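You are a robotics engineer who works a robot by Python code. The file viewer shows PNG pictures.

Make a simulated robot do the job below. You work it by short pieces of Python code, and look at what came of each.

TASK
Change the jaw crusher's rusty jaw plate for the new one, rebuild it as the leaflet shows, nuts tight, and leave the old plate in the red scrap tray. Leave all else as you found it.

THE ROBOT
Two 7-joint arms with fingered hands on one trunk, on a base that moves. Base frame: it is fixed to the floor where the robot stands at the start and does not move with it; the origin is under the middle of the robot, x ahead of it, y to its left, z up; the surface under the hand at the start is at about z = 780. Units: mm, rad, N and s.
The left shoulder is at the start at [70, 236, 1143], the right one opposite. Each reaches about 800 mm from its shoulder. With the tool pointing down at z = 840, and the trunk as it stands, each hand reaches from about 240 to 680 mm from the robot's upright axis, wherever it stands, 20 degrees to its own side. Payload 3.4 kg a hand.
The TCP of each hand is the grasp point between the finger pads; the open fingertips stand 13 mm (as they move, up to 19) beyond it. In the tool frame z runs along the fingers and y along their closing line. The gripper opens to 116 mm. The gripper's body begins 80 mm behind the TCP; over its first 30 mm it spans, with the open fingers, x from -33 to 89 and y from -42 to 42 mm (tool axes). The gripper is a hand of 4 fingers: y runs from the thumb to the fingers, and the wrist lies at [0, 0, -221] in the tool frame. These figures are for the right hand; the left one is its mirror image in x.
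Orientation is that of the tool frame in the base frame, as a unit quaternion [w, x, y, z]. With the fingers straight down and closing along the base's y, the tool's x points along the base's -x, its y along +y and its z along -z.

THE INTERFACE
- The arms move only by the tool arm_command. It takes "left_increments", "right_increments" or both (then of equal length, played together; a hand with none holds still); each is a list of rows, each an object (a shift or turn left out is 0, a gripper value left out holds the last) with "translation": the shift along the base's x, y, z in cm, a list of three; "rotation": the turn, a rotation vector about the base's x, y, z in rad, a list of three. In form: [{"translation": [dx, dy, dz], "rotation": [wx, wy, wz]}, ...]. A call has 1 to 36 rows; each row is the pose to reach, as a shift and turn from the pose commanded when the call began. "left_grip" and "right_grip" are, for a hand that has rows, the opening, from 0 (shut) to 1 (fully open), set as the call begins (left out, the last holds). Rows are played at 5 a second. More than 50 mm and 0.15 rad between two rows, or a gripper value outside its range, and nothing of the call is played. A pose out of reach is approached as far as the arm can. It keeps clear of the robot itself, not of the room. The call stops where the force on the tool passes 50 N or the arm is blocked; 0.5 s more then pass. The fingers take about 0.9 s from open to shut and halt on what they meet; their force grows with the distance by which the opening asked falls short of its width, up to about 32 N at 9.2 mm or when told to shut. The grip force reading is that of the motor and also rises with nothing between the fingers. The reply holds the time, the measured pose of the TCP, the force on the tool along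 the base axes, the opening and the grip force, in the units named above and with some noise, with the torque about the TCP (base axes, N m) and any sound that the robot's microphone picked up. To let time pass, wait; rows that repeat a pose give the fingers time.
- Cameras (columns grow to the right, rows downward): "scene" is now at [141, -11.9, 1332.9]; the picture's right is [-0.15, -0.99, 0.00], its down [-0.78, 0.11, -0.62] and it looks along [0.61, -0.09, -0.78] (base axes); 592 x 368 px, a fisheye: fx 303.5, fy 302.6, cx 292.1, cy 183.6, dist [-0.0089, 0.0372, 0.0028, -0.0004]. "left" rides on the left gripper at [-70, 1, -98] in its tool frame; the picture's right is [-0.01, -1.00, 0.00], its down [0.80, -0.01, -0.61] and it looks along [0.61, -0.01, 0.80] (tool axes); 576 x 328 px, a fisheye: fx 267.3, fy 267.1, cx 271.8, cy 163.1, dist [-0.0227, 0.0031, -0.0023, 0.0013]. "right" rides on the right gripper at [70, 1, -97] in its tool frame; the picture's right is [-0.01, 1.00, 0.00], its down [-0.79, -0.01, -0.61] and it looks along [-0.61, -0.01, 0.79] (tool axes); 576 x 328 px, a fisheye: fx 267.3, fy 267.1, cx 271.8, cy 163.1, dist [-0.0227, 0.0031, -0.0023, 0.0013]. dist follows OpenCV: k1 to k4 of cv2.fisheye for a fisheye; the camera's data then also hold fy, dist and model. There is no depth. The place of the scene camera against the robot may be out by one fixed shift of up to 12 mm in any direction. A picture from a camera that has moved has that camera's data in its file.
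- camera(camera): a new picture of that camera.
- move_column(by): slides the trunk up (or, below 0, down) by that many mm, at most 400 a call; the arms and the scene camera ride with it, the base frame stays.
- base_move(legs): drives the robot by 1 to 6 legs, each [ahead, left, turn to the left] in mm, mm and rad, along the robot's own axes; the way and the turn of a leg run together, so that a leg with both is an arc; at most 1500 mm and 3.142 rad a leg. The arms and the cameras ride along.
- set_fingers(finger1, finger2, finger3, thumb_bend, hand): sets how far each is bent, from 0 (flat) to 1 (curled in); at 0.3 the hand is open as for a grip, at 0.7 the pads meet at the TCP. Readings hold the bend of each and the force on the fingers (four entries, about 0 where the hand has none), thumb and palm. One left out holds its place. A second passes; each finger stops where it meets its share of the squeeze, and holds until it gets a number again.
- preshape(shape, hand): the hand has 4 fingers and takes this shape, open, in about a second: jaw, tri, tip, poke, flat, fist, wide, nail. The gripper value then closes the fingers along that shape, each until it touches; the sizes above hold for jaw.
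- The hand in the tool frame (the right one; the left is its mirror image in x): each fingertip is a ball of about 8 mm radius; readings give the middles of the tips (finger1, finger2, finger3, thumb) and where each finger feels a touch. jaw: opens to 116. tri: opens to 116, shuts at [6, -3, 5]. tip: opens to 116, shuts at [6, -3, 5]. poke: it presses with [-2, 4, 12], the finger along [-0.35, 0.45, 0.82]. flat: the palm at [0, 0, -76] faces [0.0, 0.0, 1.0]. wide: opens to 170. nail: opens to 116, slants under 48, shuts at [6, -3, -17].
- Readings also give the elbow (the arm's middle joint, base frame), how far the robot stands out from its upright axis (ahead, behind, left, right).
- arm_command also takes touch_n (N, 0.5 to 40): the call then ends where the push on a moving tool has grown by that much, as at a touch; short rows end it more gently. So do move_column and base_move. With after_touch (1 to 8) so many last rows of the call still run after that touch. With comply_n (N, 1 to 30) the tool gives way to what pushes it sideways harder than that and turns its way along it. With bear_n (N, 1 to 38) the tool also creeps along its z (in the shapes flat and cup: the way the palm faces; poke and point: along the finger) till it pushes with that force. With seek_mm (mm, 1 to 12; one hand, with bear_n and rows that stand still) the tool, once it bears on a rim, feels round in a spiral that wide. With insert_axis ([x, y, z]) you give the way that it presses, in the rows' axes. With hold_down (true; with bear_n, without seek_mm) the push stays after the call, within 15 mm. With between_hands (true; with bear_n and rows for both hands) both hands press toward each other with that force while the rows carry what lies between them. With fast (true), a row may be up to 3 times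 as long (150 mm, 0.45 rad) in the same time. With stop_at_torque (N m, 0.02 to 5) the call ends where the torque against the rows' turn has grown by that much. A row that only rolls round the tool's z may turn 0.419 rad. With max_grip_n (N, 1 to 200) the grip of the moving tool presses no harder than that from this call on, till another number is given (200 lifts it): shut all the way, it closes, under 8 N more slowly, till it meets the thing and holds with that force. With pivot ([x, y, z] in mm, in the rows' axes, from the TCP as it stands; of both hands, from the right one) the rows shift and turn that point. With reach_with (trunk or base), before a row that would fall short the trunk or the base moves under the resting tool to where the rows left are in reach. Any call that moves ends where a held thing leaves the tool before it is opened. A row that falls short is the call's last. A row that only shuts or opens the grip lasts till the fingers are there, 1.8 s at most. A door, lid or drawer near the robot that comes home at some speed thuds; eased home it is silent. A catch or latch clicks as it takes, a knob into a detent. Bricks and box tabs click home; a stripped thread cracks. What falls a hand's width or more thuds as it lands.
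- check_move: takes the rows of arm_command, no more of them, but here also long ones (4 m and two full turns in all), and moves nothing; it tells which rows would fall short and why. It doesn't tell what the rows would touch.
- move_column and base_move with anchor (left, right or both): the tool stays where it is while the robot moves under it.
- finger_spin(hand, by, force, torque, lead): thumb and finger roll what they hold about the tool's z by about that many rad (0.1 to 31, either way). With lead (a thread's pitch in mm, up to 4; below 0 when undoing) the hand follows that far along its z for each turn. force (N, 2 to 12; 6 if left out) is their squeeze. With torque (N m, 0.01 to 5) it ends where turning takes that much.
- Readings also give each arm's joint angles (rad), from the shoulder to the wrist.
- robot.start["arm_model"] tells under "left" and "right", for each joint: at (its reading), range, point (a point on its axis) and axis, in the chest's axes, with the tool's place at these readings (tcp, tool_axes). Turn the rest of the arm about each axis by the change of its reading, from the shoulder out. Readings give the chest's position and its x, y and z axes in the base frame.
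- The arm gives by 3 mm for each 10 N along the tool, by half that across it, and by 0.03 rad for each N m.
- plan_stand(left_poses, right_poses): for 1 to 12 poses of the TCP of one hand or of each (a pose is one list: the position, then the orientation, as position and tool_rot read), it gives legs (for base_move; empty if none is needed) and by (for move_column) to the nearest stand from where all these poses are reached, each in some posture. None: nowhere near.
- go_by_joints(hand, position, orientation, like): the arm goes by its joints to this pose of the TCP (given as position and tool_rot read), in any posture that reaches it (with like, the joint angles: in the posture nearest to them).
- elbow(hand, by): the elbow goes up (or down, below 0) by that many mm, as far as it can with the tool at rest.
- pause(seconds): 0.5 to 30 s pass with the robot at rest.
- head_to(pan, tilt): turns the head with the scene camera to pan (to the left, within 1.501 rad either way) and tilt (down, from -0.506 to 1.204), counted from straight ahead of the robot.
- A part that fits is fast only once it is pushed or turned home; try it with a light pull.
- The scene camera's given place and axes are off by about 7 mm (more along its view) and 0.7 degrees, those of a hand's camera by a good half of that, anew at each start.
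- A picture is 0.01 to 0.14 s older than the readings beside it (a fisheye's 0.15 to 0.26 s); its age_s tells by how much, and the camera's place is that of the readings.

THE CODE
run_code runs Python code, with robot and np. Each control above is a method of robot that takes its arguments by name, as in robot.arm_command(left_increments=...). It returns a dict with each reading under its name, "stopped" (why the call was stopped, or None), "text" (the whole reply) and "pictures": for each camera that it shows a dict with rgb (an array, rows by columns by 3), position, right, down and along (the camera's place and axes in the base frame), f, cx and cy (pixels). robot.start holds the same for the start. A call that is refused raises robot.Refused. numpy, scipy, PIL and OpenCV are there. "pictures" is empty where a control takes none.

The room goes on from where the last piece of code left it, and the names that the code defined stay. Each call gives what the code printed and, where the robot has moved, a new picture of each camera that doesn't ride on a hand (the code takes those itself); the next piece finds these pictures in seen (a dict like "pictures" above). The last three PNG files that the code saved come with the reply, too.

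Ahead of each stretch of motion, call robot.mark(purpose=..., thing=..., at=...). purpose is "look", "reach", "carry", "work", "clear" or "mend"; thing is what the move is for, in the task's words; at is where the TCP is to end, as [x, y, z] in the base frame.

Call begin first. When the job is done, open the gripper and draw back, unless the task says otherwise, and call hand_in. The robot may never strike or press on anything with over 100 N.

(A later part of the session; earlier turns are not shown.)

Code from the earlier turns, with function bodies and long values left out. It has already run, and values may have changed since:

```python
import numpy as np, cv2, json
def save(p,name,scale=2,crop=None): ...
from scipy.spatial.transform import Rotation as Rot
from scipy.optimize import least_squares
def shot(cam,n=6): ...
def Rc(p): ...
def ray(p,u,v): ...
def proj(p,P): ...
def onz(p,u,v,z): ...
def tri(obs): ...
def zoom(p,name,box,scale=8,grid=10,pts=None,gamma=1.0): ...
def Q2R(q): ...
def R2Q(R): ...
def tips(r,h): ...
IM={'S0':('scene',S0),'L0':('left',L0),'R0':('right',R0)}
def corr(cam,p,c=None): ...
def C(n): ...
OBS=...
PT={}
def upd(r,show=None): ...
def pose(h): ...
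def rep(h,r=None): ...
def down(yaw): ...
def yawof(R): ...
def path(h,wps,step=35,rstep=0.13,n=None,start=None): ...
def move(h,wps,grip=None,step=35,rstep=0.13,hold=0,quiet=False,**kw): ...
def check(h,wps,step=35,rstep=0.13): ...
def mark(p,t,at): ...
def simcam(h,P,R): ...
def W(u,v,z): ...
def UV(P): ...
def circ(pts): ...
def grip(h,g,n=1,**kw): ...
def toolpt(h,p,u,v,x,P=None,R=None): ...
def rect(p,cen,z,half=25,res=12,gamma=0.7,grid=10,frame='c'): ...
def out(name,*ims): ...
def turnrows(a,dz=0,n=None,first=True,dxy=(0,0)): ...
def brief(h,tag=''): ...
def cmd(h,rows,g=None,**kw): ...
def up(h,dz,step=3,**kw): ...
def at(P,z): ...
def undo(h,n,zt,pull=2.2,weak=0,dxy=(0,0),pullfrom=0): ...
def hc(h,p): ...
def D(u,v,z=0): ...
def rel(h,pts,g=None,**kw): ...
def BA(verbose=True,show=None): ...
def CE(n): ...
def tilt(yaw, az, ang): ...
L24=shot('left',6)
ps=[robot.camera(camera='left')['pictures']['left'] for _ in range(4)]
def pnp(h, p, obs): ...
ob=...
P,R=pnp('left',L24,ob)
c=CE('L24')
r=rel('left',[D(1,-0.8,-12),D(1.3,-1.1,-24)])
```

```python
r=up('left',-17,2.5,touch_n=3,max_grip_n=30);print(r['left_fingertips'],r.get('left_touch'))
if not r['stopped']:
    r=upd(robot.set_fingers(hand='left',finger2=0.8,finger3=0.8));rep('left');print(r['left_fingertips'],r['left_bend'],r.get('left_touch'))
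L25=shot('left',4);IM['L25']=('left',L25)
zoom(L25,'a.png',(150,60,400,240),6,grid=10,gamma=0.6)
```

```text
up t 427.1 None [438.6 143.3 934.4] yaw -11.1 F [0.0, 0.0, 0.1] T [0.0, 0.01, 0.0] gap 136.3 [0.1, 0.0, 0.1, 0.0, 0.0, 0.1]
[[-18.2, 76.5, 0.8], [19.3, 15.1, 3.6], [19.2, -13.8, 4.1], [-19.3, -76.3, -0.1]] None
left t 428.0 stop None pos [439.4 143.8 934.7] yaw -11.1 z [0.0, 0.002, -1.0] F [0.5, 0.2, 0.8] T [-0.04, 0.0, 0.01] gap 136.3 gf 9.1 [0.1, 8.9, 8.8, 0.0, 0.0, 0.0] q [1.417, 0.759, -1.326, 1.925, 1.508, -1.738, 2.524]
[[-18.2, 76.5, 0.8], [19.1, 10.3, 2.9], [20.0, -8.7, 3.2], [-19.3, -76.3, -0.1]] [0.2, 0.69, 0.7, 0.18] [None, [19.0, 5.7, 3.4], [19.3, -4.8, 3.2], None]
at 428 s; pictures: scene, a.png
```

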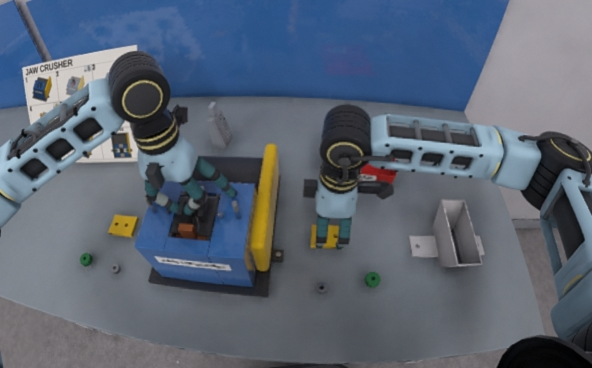

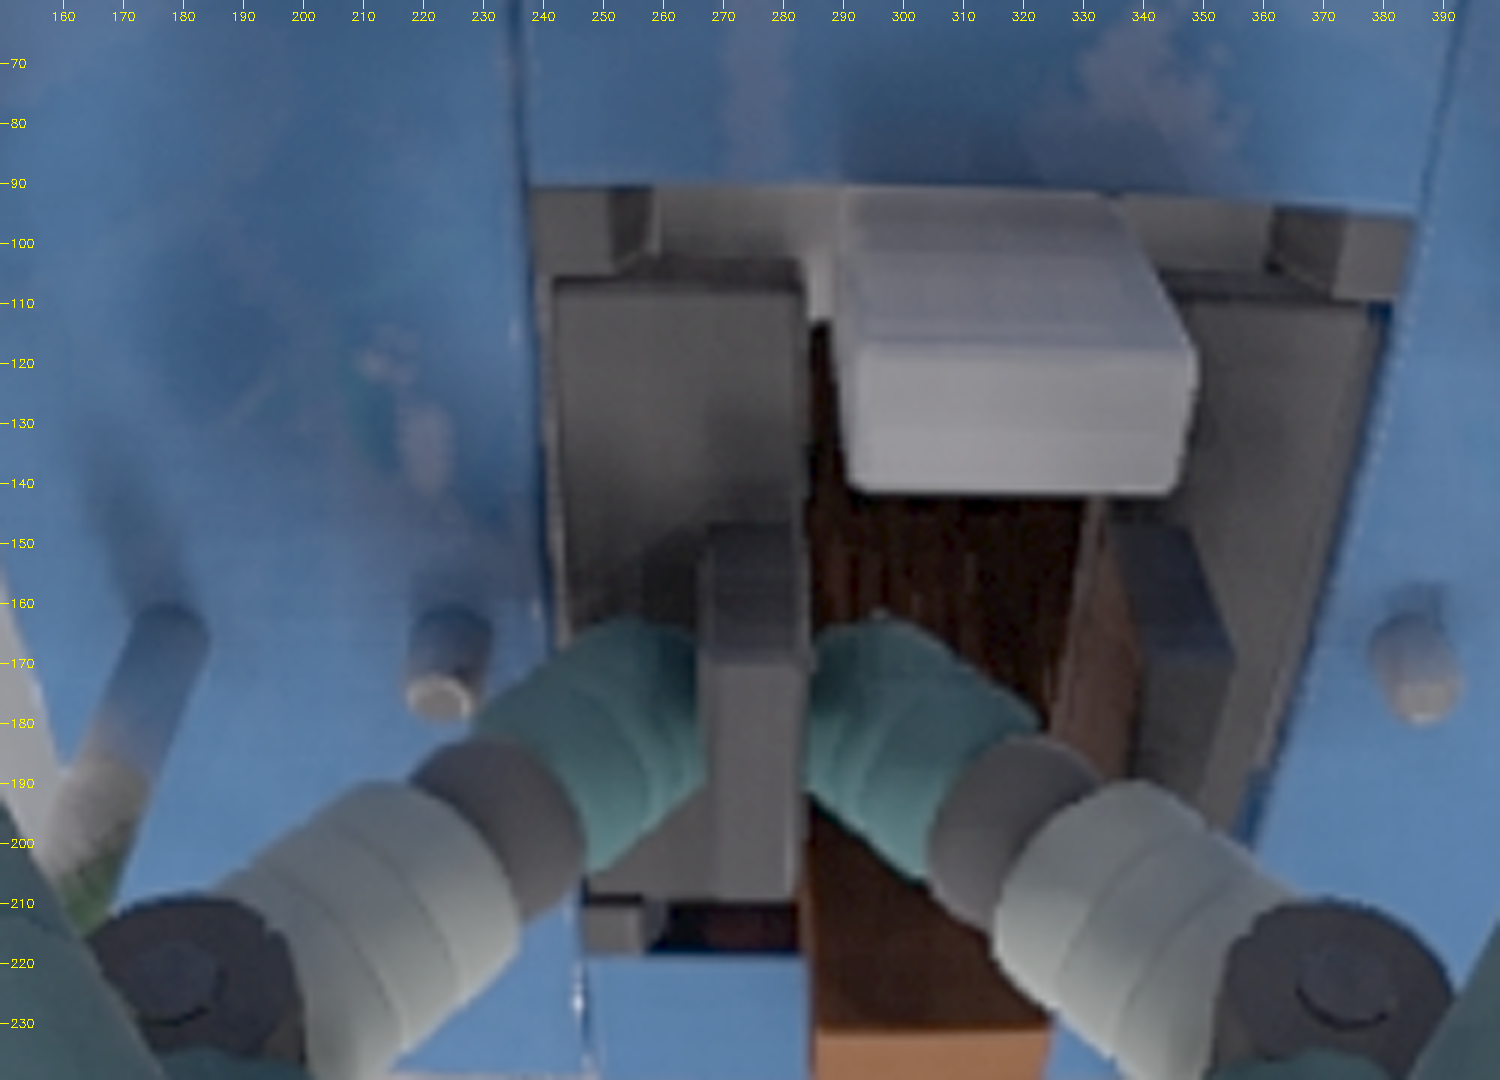

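```python
mark('carry','left cheek plate',W(129,280,900))
r=rel('left',[[0,0,z] for z in (0,1,2.5,4.5,6,6,6)]);print(r['left_fingertips'],r['left_bend'],r.get('left_touch'),r.get('left_mean force'),r['left_finger_force'])
L26=shot('left',4)
zoom(L26,'a.png',(150,60,400,240),6,grid=10,gamma=0.6)
```

```text
t 429.5 None [439.9 144.6 937.4] yaw -11.1 F [-0.1, 1.3, -5.8] T [0.0, -0.12, 0.01] gap 136.3 [0.0, 8.8, 8.1, 0.0, 0.0, 0.0]
[[-18.2, 76.5, 0.8], [19.1, 10.3, 2.9], [20.0, -8.7, 3.2], [-19.3, -76.3, -0.1]] [0.2, 0.69, 0.7, 0.18] [None, [19.2, 4.5, 2.9], [19.1, -3.8, 3.0], None] [0.08, 0.3, -5.66] 8.5
at 430 s; pictures: scene, a.png
```

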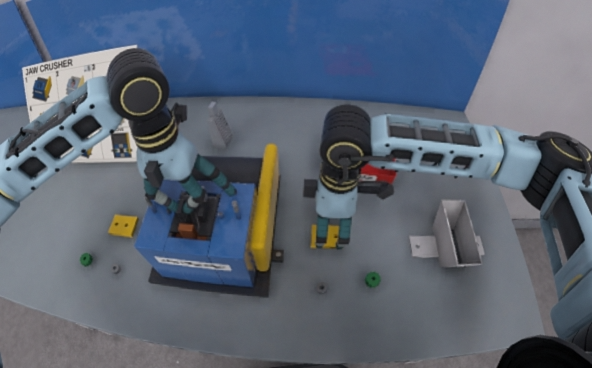

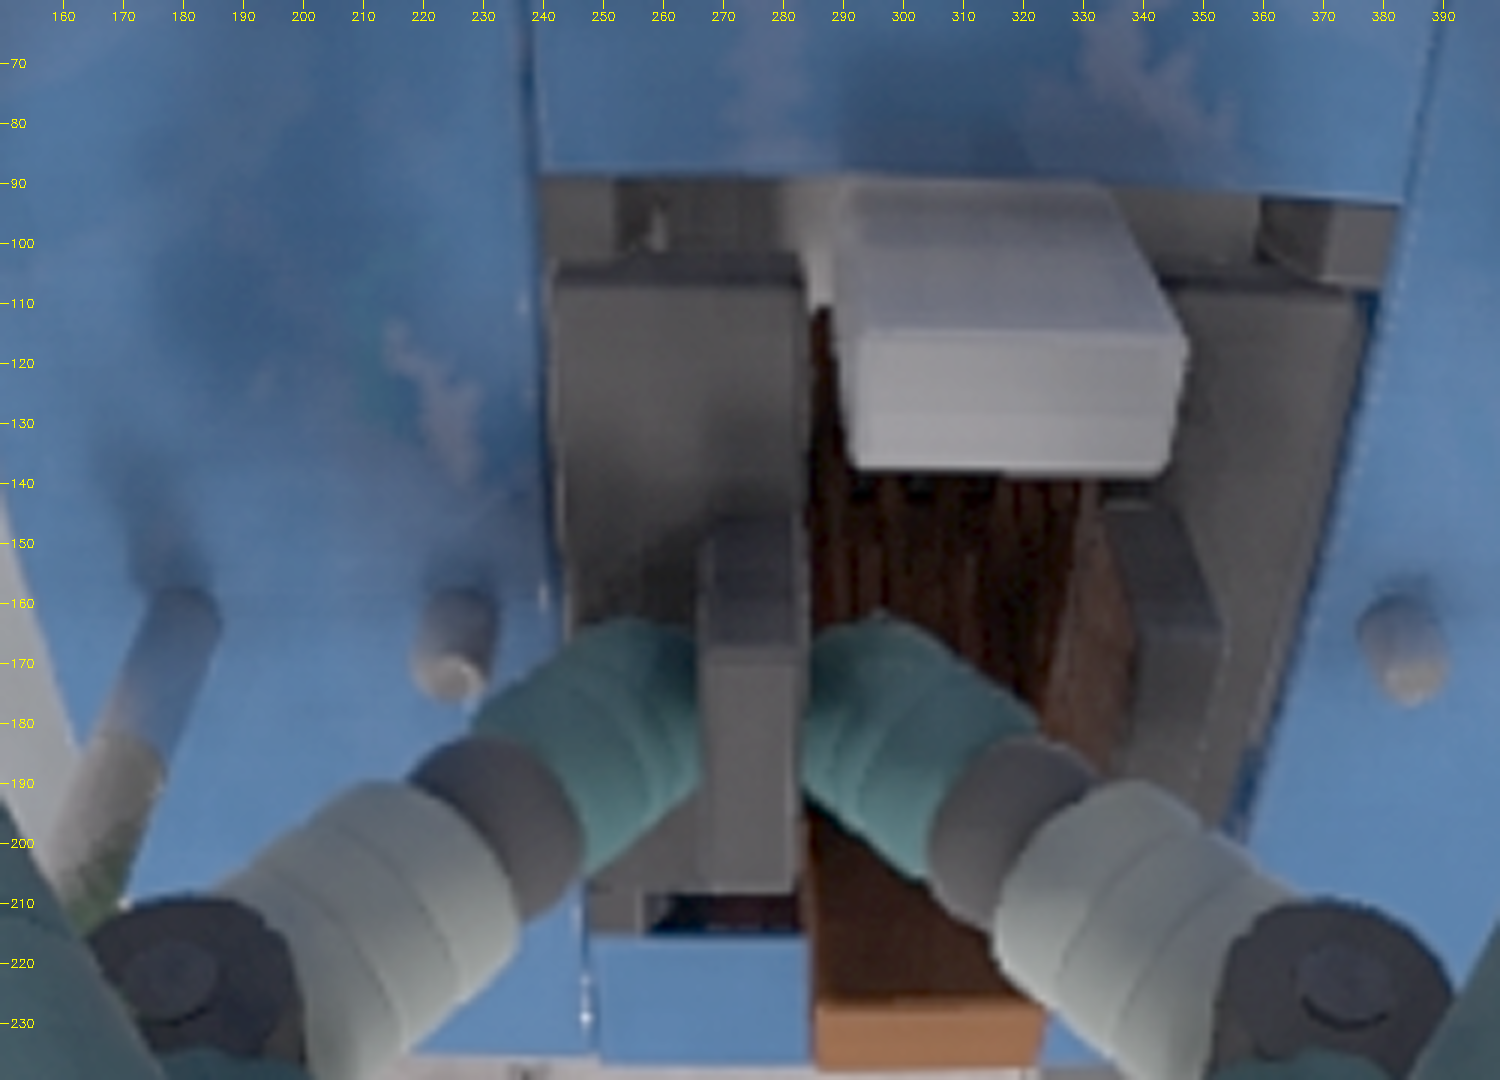

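```python
r=upd(robot.set_fingers(hand='left',finger2=1.0,finger3=1.0));rep('left');print(r['left_fingertips'],r['left_bend'],r.get('left_touch'))
```

```text
left t 430.4 stop None pos [439.8 144.5 937.4] yaw -11.1 z [0.0, 0.002, -1.0] F [0.0, 1.3, -6.0] T [-0.02, -0.12, -0.03] gap 136.3 gf 8.5 [0.0, 8.6, 8.2, 0.1, 0.0, 0.1] q [1.422, 0.757, -1.321, 1.923, 1.515, -1.747, 2.525]
[[-18.2, 76.5, 0.8], [19.1, 10.3, 2.9], [20.0, -8.7, 3.2], [-19.3, -76.3, -0.1]] [0.2, 0.69, 0.7, 0.18] [None, [18.6, 4.7, 3.3], [19.2, -4.4, 3.4], None]
at 430 s; pictures: scene
```

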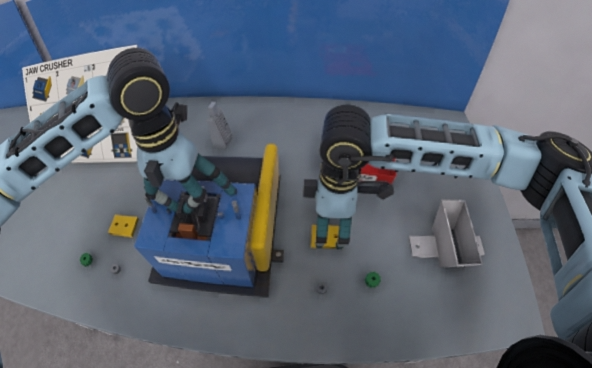

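```python
r=rel('left',[[0,0,z] for z in (3,7,12,18,24,24)],max_grip_n=200);print(r['left_fingertips'],r['left_bend'],r.get('left_touch'),r.get('left_mean force'),r['left_finger_force'])
L27=shot('left',4)
zoom(L27,'a.png',(150,60,400,240),6,grid=10,gamma=0.6)
```

```text
t 431.9 None [438.7 144.5 963.2] yaw -11.1 F [-0.3, 1.1, -5.4] T [-0.06, -0.09, 0.01] gap 136.3 [0.0, 8.8, 8.2, 0.0, 0.1, 0.1]
[[-18.2, 76.5, 0.8], [19.1, 10.3, 2.9], [20.0, -8.7, 3.2], [-19.3, -76.3, -0.1]] [0.2, 0.69, 0.7, 0.18] [None, [18.4, 5.4, 2.6], [18.8, -3.9, 3.3], None] None 8.1
at 432 s; pictures: scene, a.png
```

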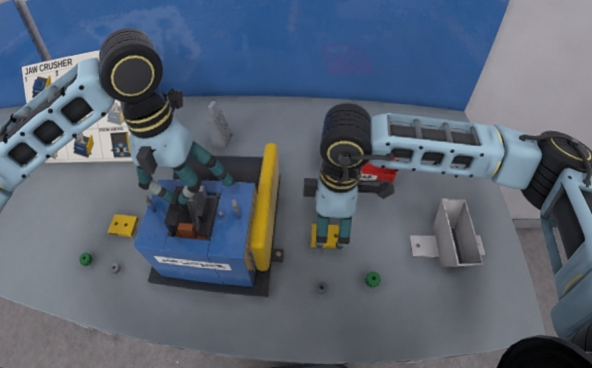

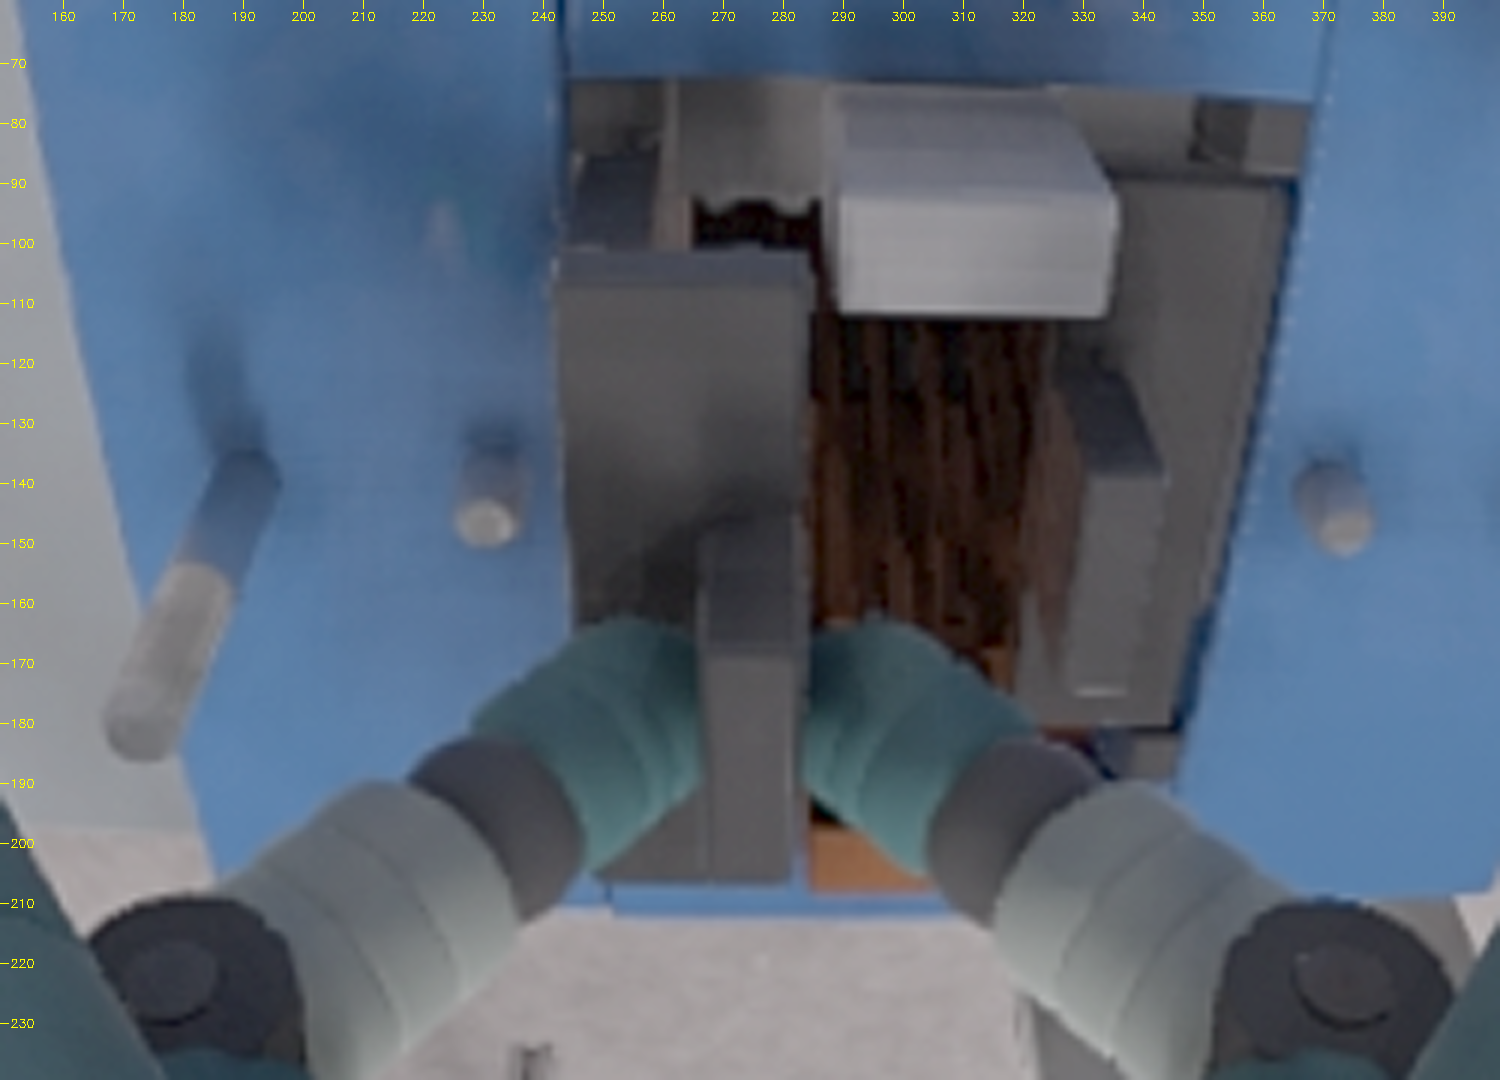

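```python
r=rel('left',[[0,0,z] for z in (5,12,20,29,38,47,56,64,72,80,88)],touch_n=6);print(r.get('left_touch'),r['left_joint angles'])
L28=shot('left',4);S28=shot('scene',8);IM['S28']=('scene',S28);IM['L28']=('left',L28)
zoom(L28,'a.png',(190,20,360,230),5,grid=10,gamma=0.6)
zoom(S28,'b.png',(110,120,230,250),9,grid=10,gamma=0.6)
```

```text
t 436.4 None [ 439.7  143.2 1052.7] yaw -11.1 F [0.0, 0.7, -4.5] T [-0.09, -0.06, -0.01] gap 135.8 [0.0, 8.9, 8.3, 0.1, 0.0, 0.1]
[None, [19.2, 4.8, 1.8], [19.1, -2.9, 3.2], None] [1.833, 0.726, -1.44, 1.813, 1.834, -1.813, 2.51]
at 436 s; pictures: scene, a.png, b.png
```

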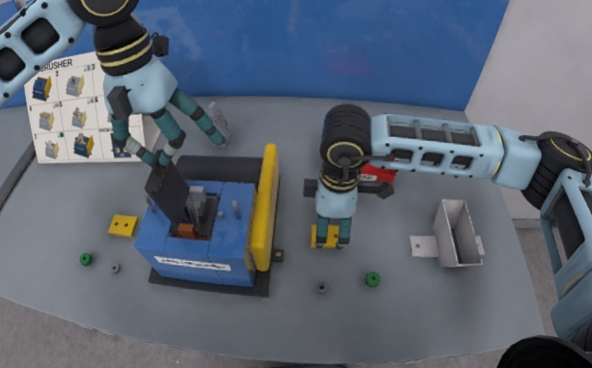

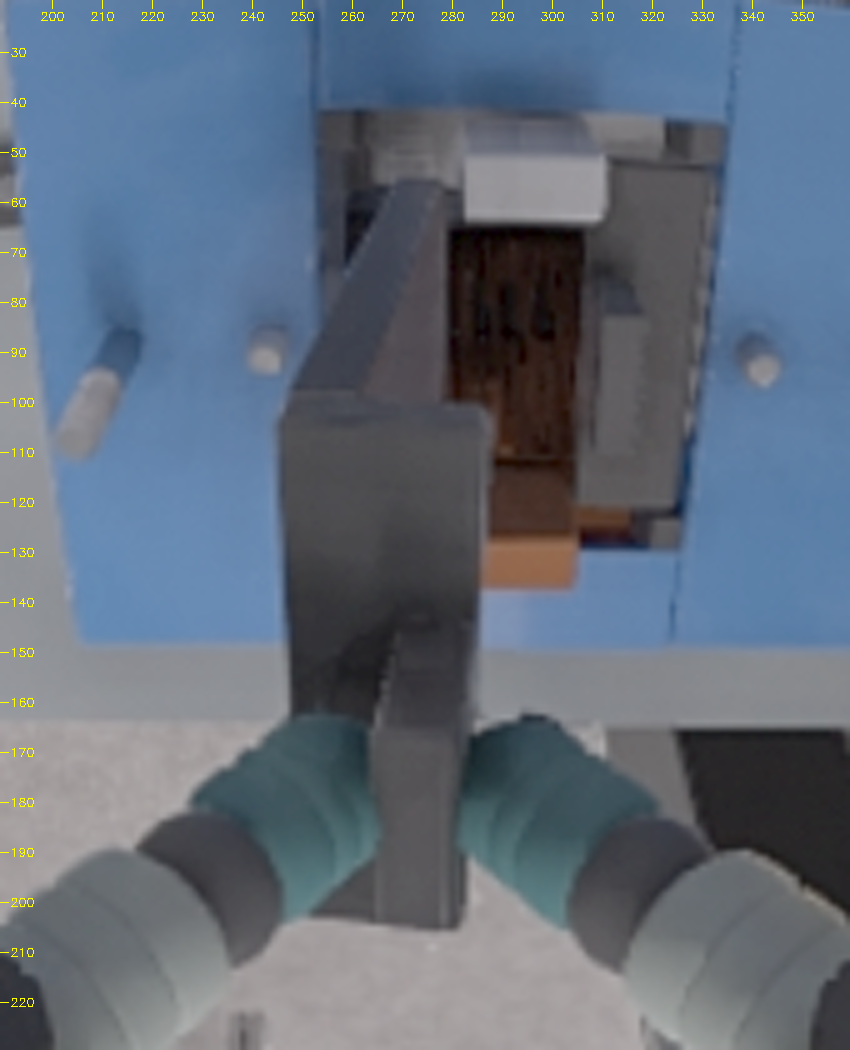

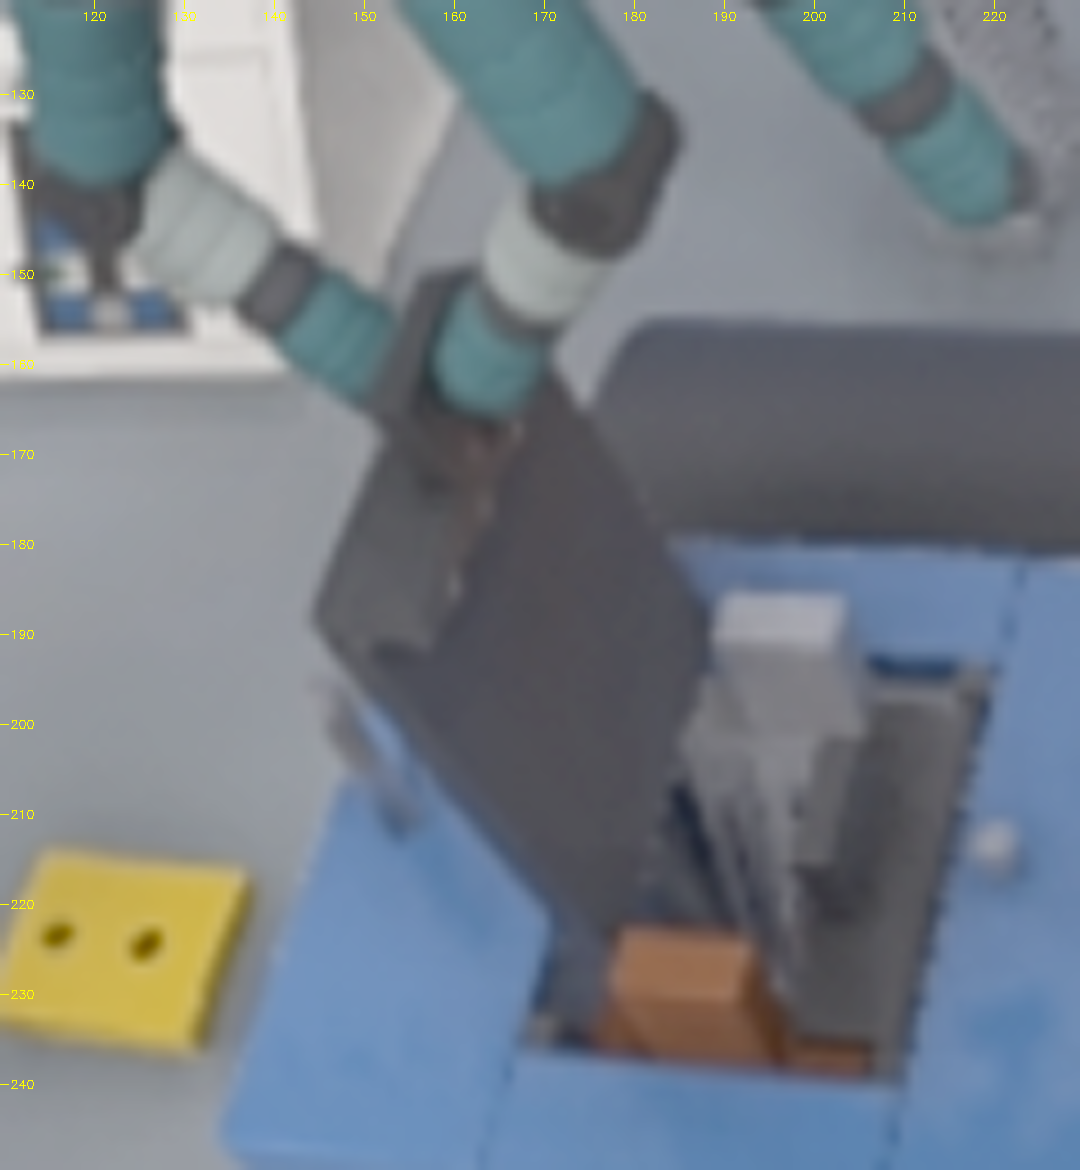

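```python
ob=[('gFL',282.5,50.3),('gFR',311,51),('gNL',282.7,64),('gNR',310,64.3),('dowL',242.7,91.5),('dowR',342.3,93.5),('chFL',253.5,42),('chFR',335,44.5),('chNR',325.3,129.3),('rNR',304.5,137.3),('nutL',205,107.7)]
P,R=pnp('left',L28,ob);print(UV(P))
c=simcam('left',P,R)
def onu(c,px,py,u):
    d=ray(c,px,py);n=D(1,0);t=(W(u,0,0)-c['position'])@n/(d@n);return UV(c['position']+t*d)
def onv(c,px,py,v):
    d=ray(c,px,py);n=D(0,1);t=(W(0,v,0)-c['position'])@n/(d@n);return UV(c['position']+t*d)
for nm,a,b,u in[('bot in',278.3,55.5,35.3),('bot out',269.5,55.5,35.3),('head top out',245.3,104.5,35.3),('head top in',287,104.5,35.3),('head bot in',286,100.3,35.3),('plate in top',261.5,99,35.3),('tab top out',264.3,165.3,13.6),('tab top in',282,165.5,13.6),('tab near out',265.3,205,-13.6),('tab near in',280.7,205,-13.6)]:
    print(nm,onu(c,a,b,u))
print(tri([(c,278.3,55.5),(C('S28'),188.7,188.5)]),UV(tri([(c,278.3,55.5),(C('S28'),188.7,188.5)])[0]))
print(UV(tri([(c,245.3,104.5),(C('S28'),157,158)])[0]))
```

```text
res [-0.4  0.4  0.3  0.6 -0.9 -0.6  0.3 -0.1  0.1 -0.2  0.   0.4 -0.  -0.4
 -0.2 -0.3  0.4  0.2  0.1  0.1  0.4  0.1] d [-1.5  0.9  1.7] [-0.   0.1  0.1]
[  18.9   18.8 1054.4]
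bot in [ 35.3  15.3 932.7]
bot out [ 35.3  22.7 933.1]
head top out [  35.3   34.4 1032.4]
head top in [  35.3   13.3 1032. ]
head bot in [  35.3   13.5 1026.8]
plate in top [  35.3   26.4 1025.5]
tab top out [  13.6   24.4 1054.5]
tab top in [  13.6   15.9 1054.5]
tab near out [ -13.6   24.  1055. ]
tab near in [ -13.6   15.6 1054.9]
(array([455.3, 137.1, 938.7]), [0.4, 0.4]) [ 37.1  15.1 938.7]
[  28.9   37.8 1021.6]
at 436 s; pictures: none, as the robot has not moved
```

```python
def relpath(h,pts,step=25,g=None,rots=None,hold=0,**kw):
    P0,R0_=pose(h)
    rows=path(h,[(P0+np.array(p),None if rots is None else Rot.from_rotvec(q).as_matrix()@R0_) for p,q in zip(pts,rots or pts)],step)
    r=cmd(h,rows+[rows[-1]]*hold,g,**kw);brief(h);return r
T0=np.array([18.9,18.8,1054.4])
def tgt(*a): return D(*(np.array(a)-T0))
mark('carry','left cheek plate',W(61,84,941))
relpath('left',[tgt(26,20,1065),tgt(60,35,1068),tgt(70,80,1066),tgt(63,104,1045),tgt(61,102,985),tgt(61,99,955)],step=18)
L29=shot('left',4);S29=shot('scene',6)
zoom(L29,'a.png',(170,20,420,240),5,grid=10,gamma=0.6)
zoom(S29,'b.png',(100,130,220,250),8,grid=10,gamma=0.6)
```

```text
t 439.6 None [497.  215.  951.4] yaw -11.1 F [-0.5, 0.4, -4.4] T [-0.04, -0.11, 0.03] gap 135.8 [0.1, 8.8, 8.1, 0.2, 0.1, 0.0]
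at 440 s; pictures: scene, a.png, b.png
```

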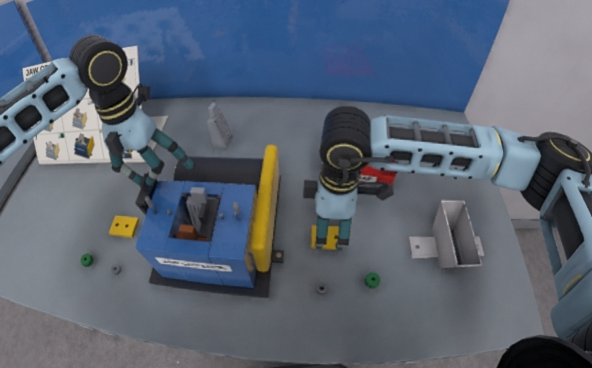

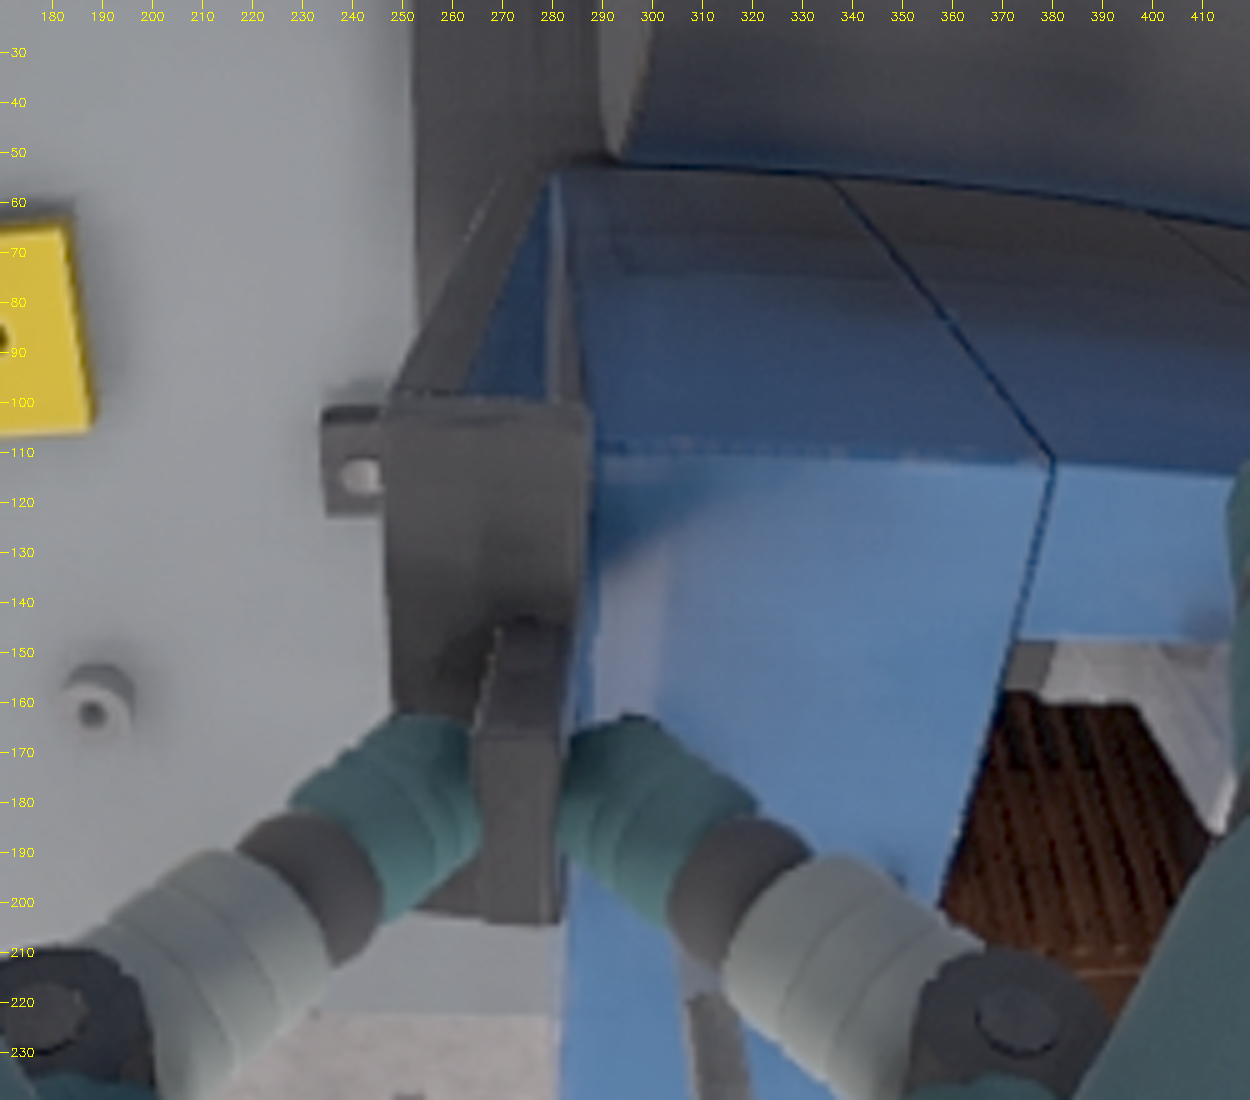

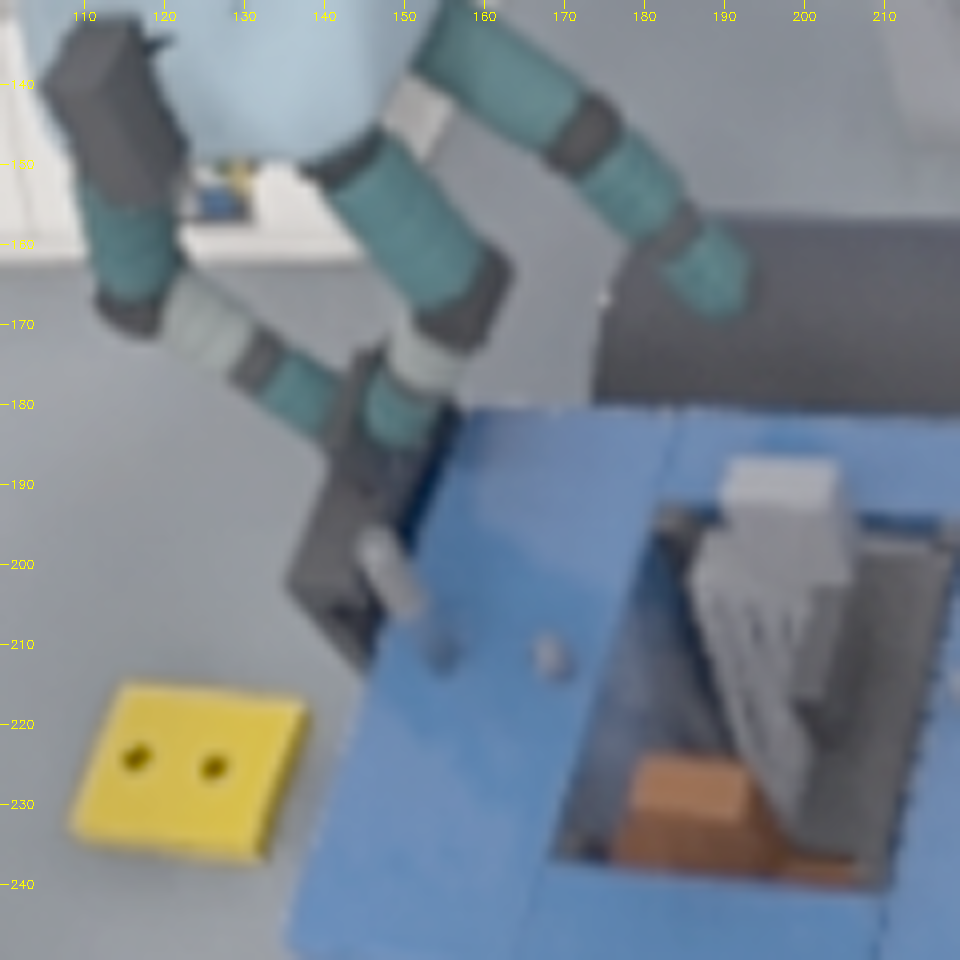

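```python
r=rel('left',[D(0,-v,0) for v in (3,6,9,11.5,13.5,15,16)],touch_n=3)
r=up('left',-14,1.5,touch_n=5)
r=upd(robot.pause(seconds=0.5)) if False else r
L30=shot('left',4)
zoom(L30,'a.png',(190,20,400,240),5,grid=10,gamma=0.6)
print(r.get('left_touch'))
```

```text
t 441.3 None [492.5 200.  952. ] yaw -11.1 F [0.3, 0.8, -5.7] T [0.02, -0.07, 0.0] gap 135.8 [0.1, 8.5, 7.9, 0.1, 0.1, 0.0]
up t 443.6 stopped in row 9 (left hand): the force on the tool changed by as much as was asked; the commanded pose now lies on the row's line, as far along as the tool got [491.3 198.6 943. ] yaw -11.1 F [1.1, 0.3, -2.8] T [0.0, -0.04, -0.01] gap 135.8 [0.0, 9.9, 8.7, 0.1, 0.0, 0.1]
[None, [18.9, 5.6, 2.5], [18.8, -3.6, 3.1], None]
at 444 s; pictures: scene, a.png
```

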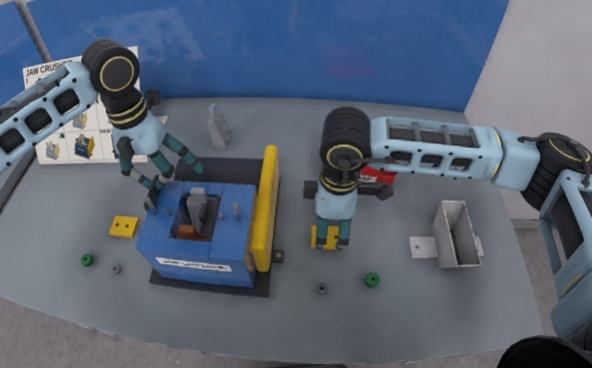

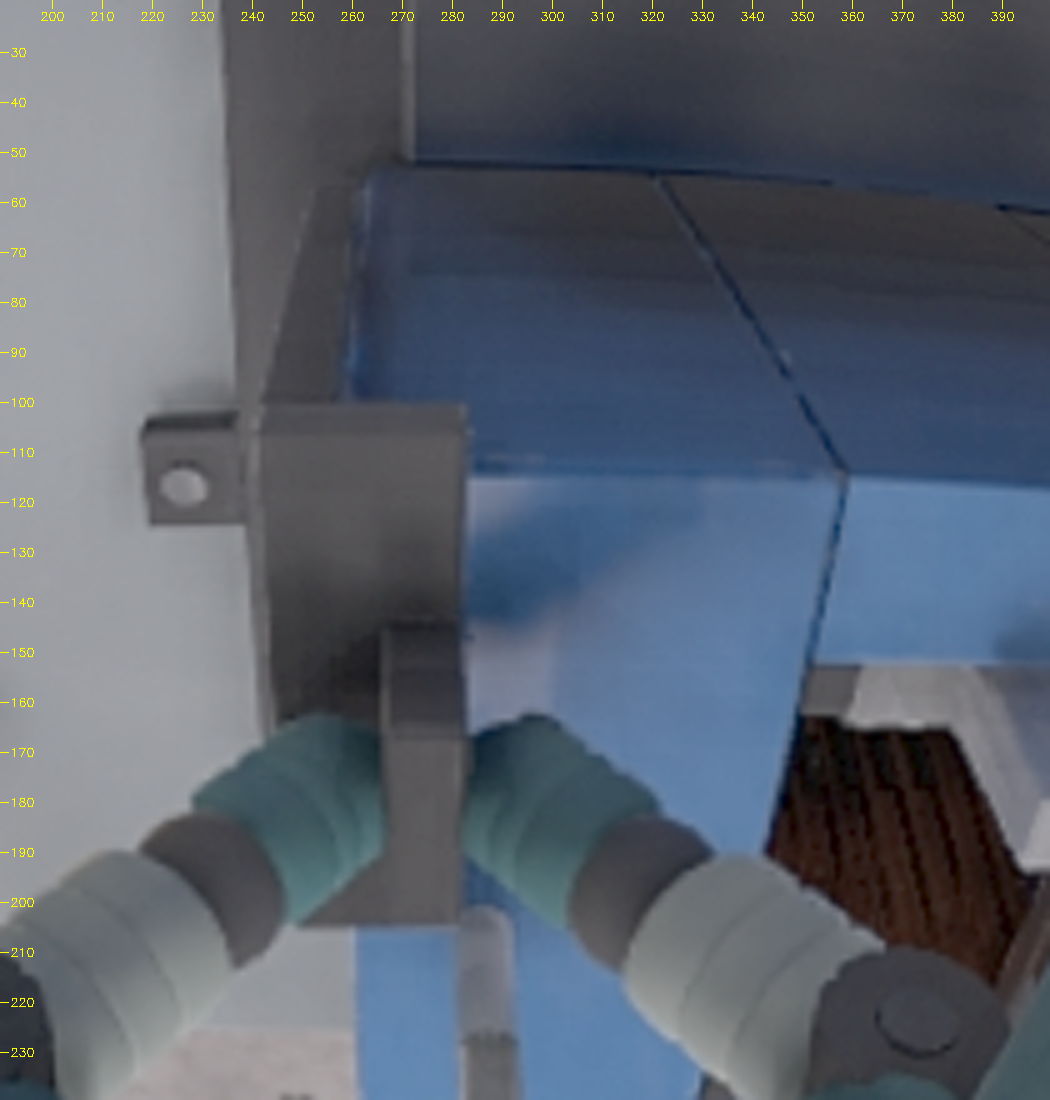

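```python
r=rel('left',[D(0,-0.3,-0.9)]);PKL=pose('left')
mark('clear','left cheek plate',W(61,84,990))
r=upd(robot.set_fingers(hand='left',finger2=0.65,finger3=0.65));brief('left');print(r['left_fingertips'])
r=rel('left',[[0,0,z] for z in (5,18,42)])
L31=shot('left',5);IM['L31']=('left',L31)
zoom(L31,'a.png',(190,20,400,240),5,grid=10,gamma=0.6)
for y in(169,):
    s=19
    check('right',[(W(35,-180,950),down(110)),(W(s,-60,1000),down(y-10)),(W(s,-16,980),down(y)),(W(s,-16,936),None),(W(s,-16,1065),None),(W(-90,-74,1065),down(79)),(W(-60,-74,941),None)],step=45)
```

```text
t 444.1 None [491.  198.5 942.9] yaw -11.1 F [1.3, 2.1, -1.9] T [0.01, -0.02, -0.03] gap 135.8 [0.1, 11.0, 8.2, 0.1, 0.0, 0.0]
 t 445.1 None [490.9 197.7 942.2] yaw -11.1 F [0.2, 0.4, -0.5] T [0.01, 0.02, 0.0] gap 135.8 [0.1, 0.1, 0.0, 0.0, 0.0, 0.0]
[[-18.2, 76.5, 0.8], [18.8, 16.4, 3.9], [18.6, -15.6, 4.5], [-19.3, -76.3, -0.1]]
 t 446.3 None [491.3 196.5 986. ] yaw -11.1 F [0.4, 0.4, -0.5] T [0.0, 0.03, 0.01] gap 135.8 [0.1, 0.0, 0.0, 0.0, 0.0, 0.0]
Traceback (most recent call last):
  File "code71", line 10, in <module>
    check('right',[(W(35,-180,950),down(110)),(W(s,-60,1000),down(y-10)),(W(s,-16,980),down(y)),(W(s,-16,936),None),(W(s,-16,1065),None),(W(-90,-74,1065),down(79)),(W(-60,-74,941),None)],step=45)
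    ~~~~~^^^^^^^^^^^^^^^^^^^^^^^^^^^^^^^^^^^^^^^^^^^^^^^^^^^^^^^^^^^^^^^^^^^^^^^^^^^^^^^^^^^^^^^^^^^^^^^^^^^^^^^^^^^^^^^^^^^^^^^^^^^^^^^^^^^^^^^^^^^^^^^^^^^^^^^^^^^^^^^^^^^^^^^^^^^^^^^^^^^^^^^^^^
  File "code6", line 46, in check
    r=robot.check_move(**{h+'_increments':path(h,wps,step,rstep)}); print(r['text']); return r
Refused: the rows must be a list of 1 to 36 entries
at 446 s; pictures: scene, a.png
```

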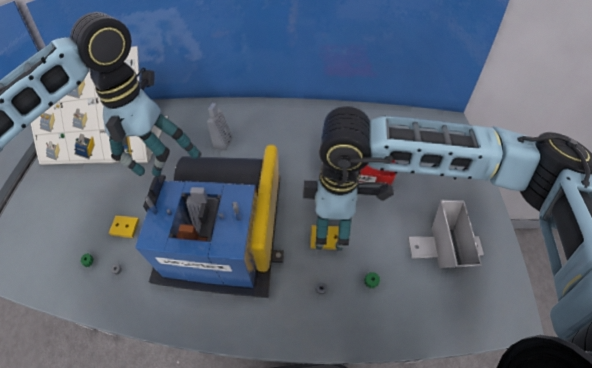

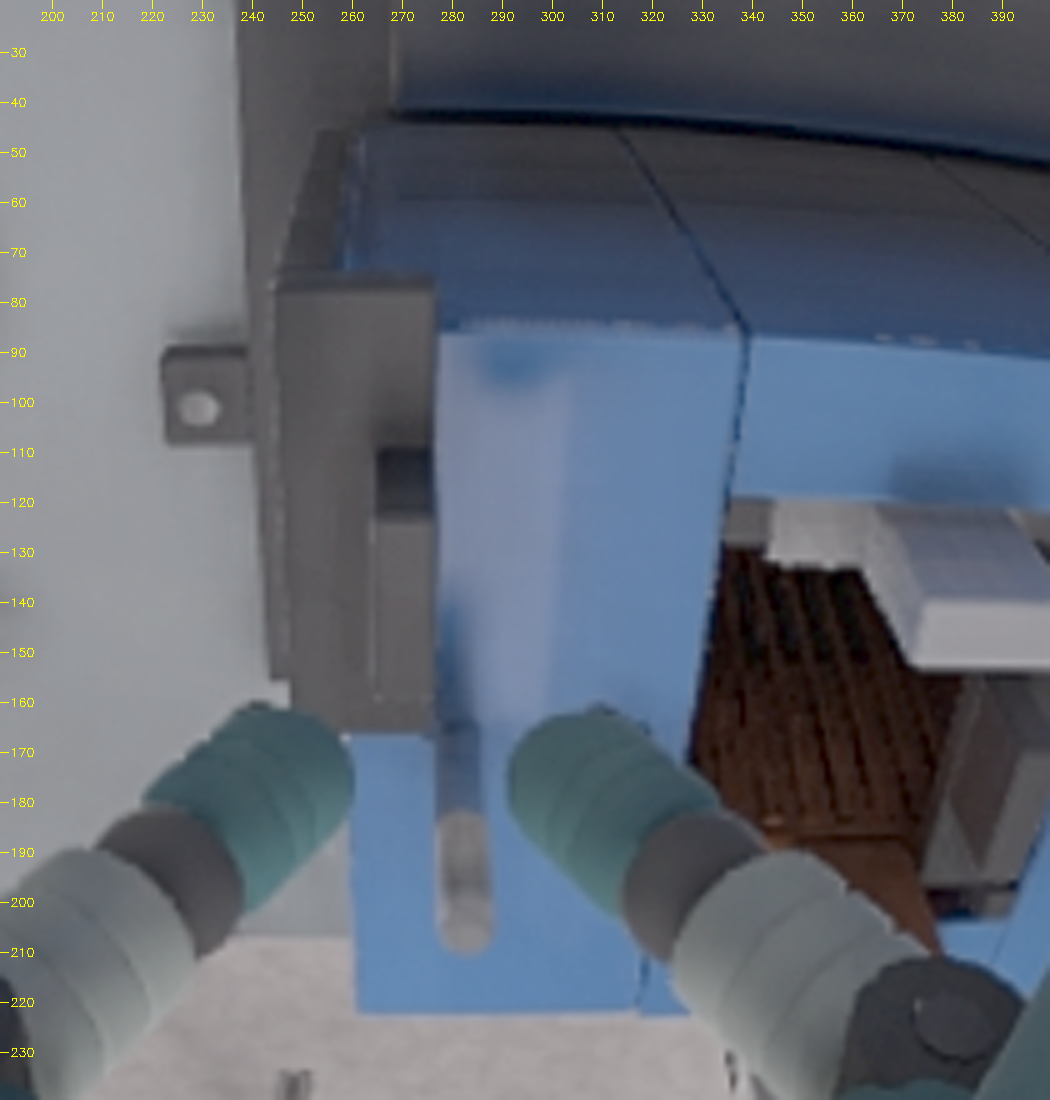

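```python
def check(h,wps,full=False):
    P0,R0_=pose(h);rows=[];P,R=P0,R0_
    for p,r in wps:
        P=P if p is None else np.array(p,float);R=R if r is None else r
        rows.append({'translation':((P-P0)/10).tolist(),'rotation':Rot.from_matrix(R@R0_.T).as_rotvec().tolist()})
    r=robot.check_move(**{h+'_increments':rows}); print('  ',r['text'].split('\n')[0]); return r
NP=W(315.5,52.1,891)
def tcp_for(h,pinch,R,px): return pinch-R@np.array([px,0,3.5])
for ang in(18,22,26,30):
    Ra=tilt(-203,-23,ang);Rb=tilt(-101,79,ang)
    a=tcp_for('left',NP,Ra,-19);b=tcp_for('left',W(-36,0.5,933),Rb,-19)
    print(ang,'pick');check('left',[(W(150,150,1030),down(-100)),(a+[-30,10,50],Ra),(a,None)])
    print(ang,'put');check('left',[(W(60,60,1060),down(-100)),(b+[0,0,130],Rb),(b,None)])
check('right',[(W(35,-180,950),down(110)),(W(19,-16,980),down(169)),(W(19,-16,936),None),(W(19,-16,1065),None),(W(-90,-74,1065),down(79)),(W(-60,-74,941),None)])
```

```text
18 pick
   left hand would fall short: row 2, 3 (row 2: the arm is stretched; short by 128.0 mm and 2.88 rad; no clear posture reaches the last pose from here; it does with the base 100.0 mm ahead and 0.0 to the left; with reach_with the robot looks for a place from which the rows are in reach)
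18 put
   every row is in reach
22 pick
   left hand would fall short: row 2, 3 (row 2: the arm is stretched; short by 134.0 mm and 3.037 rad; no clear posture reaches the last pose from here; it does with the base 100.0 mm ahead and 0.0 to the left; it does with the tool turned by [-0.209, -0.489, 0.0] rad about the base axes; with reach_with the robot looks for a place from which the rows are in reach)
22 put
   every row is in reach
26 pick
   left hand would fall short: row 2, 3 (row 2: the arm is stretched; short by 140.0 mm and 3.176 rad; no clear posture reaches the last pose from here; it does with the base 100.0 mm ahead and 0.0 to the left; it does with the tool turned by [0.157, -0.471, 0.157] rad about the base axes; with reach_with the robot looks for a place from which the rows are in reach)
26 put
   every row is in reach
30 pick
   left hand would fall short: row 2, 3 (row 2: the arm is stretched; short by 144.0 mm and 3.264 rad; no clear posture reaches the last pose from here; it does with the base 100.0 mm ahead and 0.0 to the left; it does with the tool turned by [0.157, -0.471, 0.192] rad about the base axes; with reach_with the robot looks for a place from which the rows are in reach)
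30 put
   every row is in reach
   every row is in reach
at 446 s; pictures: scene
```

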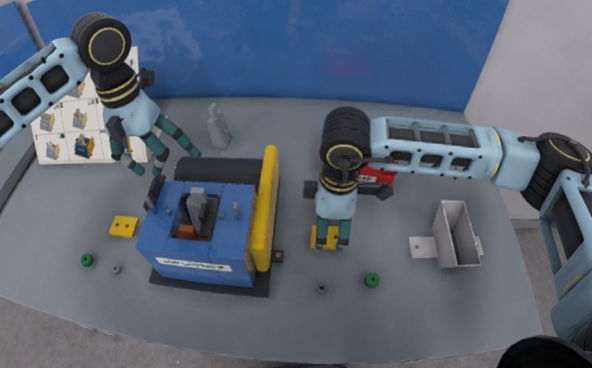

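```python
mark('reach','right cheek plate',W(19,-16,936))
rr=path('right',[(W(48,-220,900),down(90)),(W(35,-150,975),down(125)),(W(19,-55,1000),down(160)),(W(19,-16.5,980),down(169))])
ll=path('left',[(W(75,170,1010),down(-45)),(W(90,290,1010),down(-100))],n=len(rr))
r=upd(robot.arm_command(left_increments=ll,right_increments=rr,right_grip=0.12,max_grip_n=200));brief('right');brief('left')
r=upd(robot.set_fingers(hand='right',finger1=0.2,thumb_bend=0.2));brief('right');print(r['right_fingertips'],r['right_bend'])
R20=shot('right',6);IM['R20']=('right',R20)
ks=('crFI','crNI','crFO','crNO','rFL','rFR','gFL','gFR','gNL','gNR','dowL','dowR','chFL','chFR','chNR','chNL')
pp=proj(hc('right',R20),[PT[k] for k in ks]);print(dict(zip(ks,pp.round(1).tolist())))
zoom(R20,'a.png',(150,40,400,220),6,grid=10,gamma=0.6,pts=pp)
```

```text
t 449.4 None [433.5 107.1 981.3] yaw 168.9 F [0.4, -0.5, 0.4] T [0.0, -0.01, -0.04] gap 15.0 [0.0, 0.0, 0.0, 0.0, 0.0, 0.0]
 t 449.4 None [ 559.9  398.6 1008.2] yaw -99.8 F [-0.4, 0.0, -0.3] T [-0.02, 0.01, -0.03] gap 135.8 [0.1, 0.1, 0.0, 0.0, 0.0, 0.0]
 t 451.6 None [433.7 107.2 981.4] yaw 168.7 F [0.2, 0.2, 0.7] T [0.01, -0.01, 0.02] gap 135.1 [0.1, 0.0, 0.0, 0.0, 0.0, 0.0]
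[[19.6, 75.5, 0.6], [-19.9, 15.4, 5.1], [-19.5, -15.6, 4.8], [17.6, -74.9, 0.6]] [0.2, 0.65, 0.66, 0.19]
{'crFI': [265.7, 116.7], 'crNI': [267.7, 153.8], 'crFO': [279.1, 116.3], 'crNO': [279.7, 153.7], 'rFL': [232.5, 176.4], 'rFR': [266.3, 175.3], 'gFL': [220.2, 75.3], 'gFR': [263.5, 73.1], 'gNL': [222.3, 93.4], 'gNR': [264.0, 91.7], 'dowL': [181.3, 130.5], 'dowR': [317.6, 127.6], 'chFL': [188.3, 62.5], 'chFR': [303.9, 57.1], 'chNR': [299.3, 171.4], 'chNL': [208.3, 172.9]}
at 452 s; pictures: scene, a.png
```

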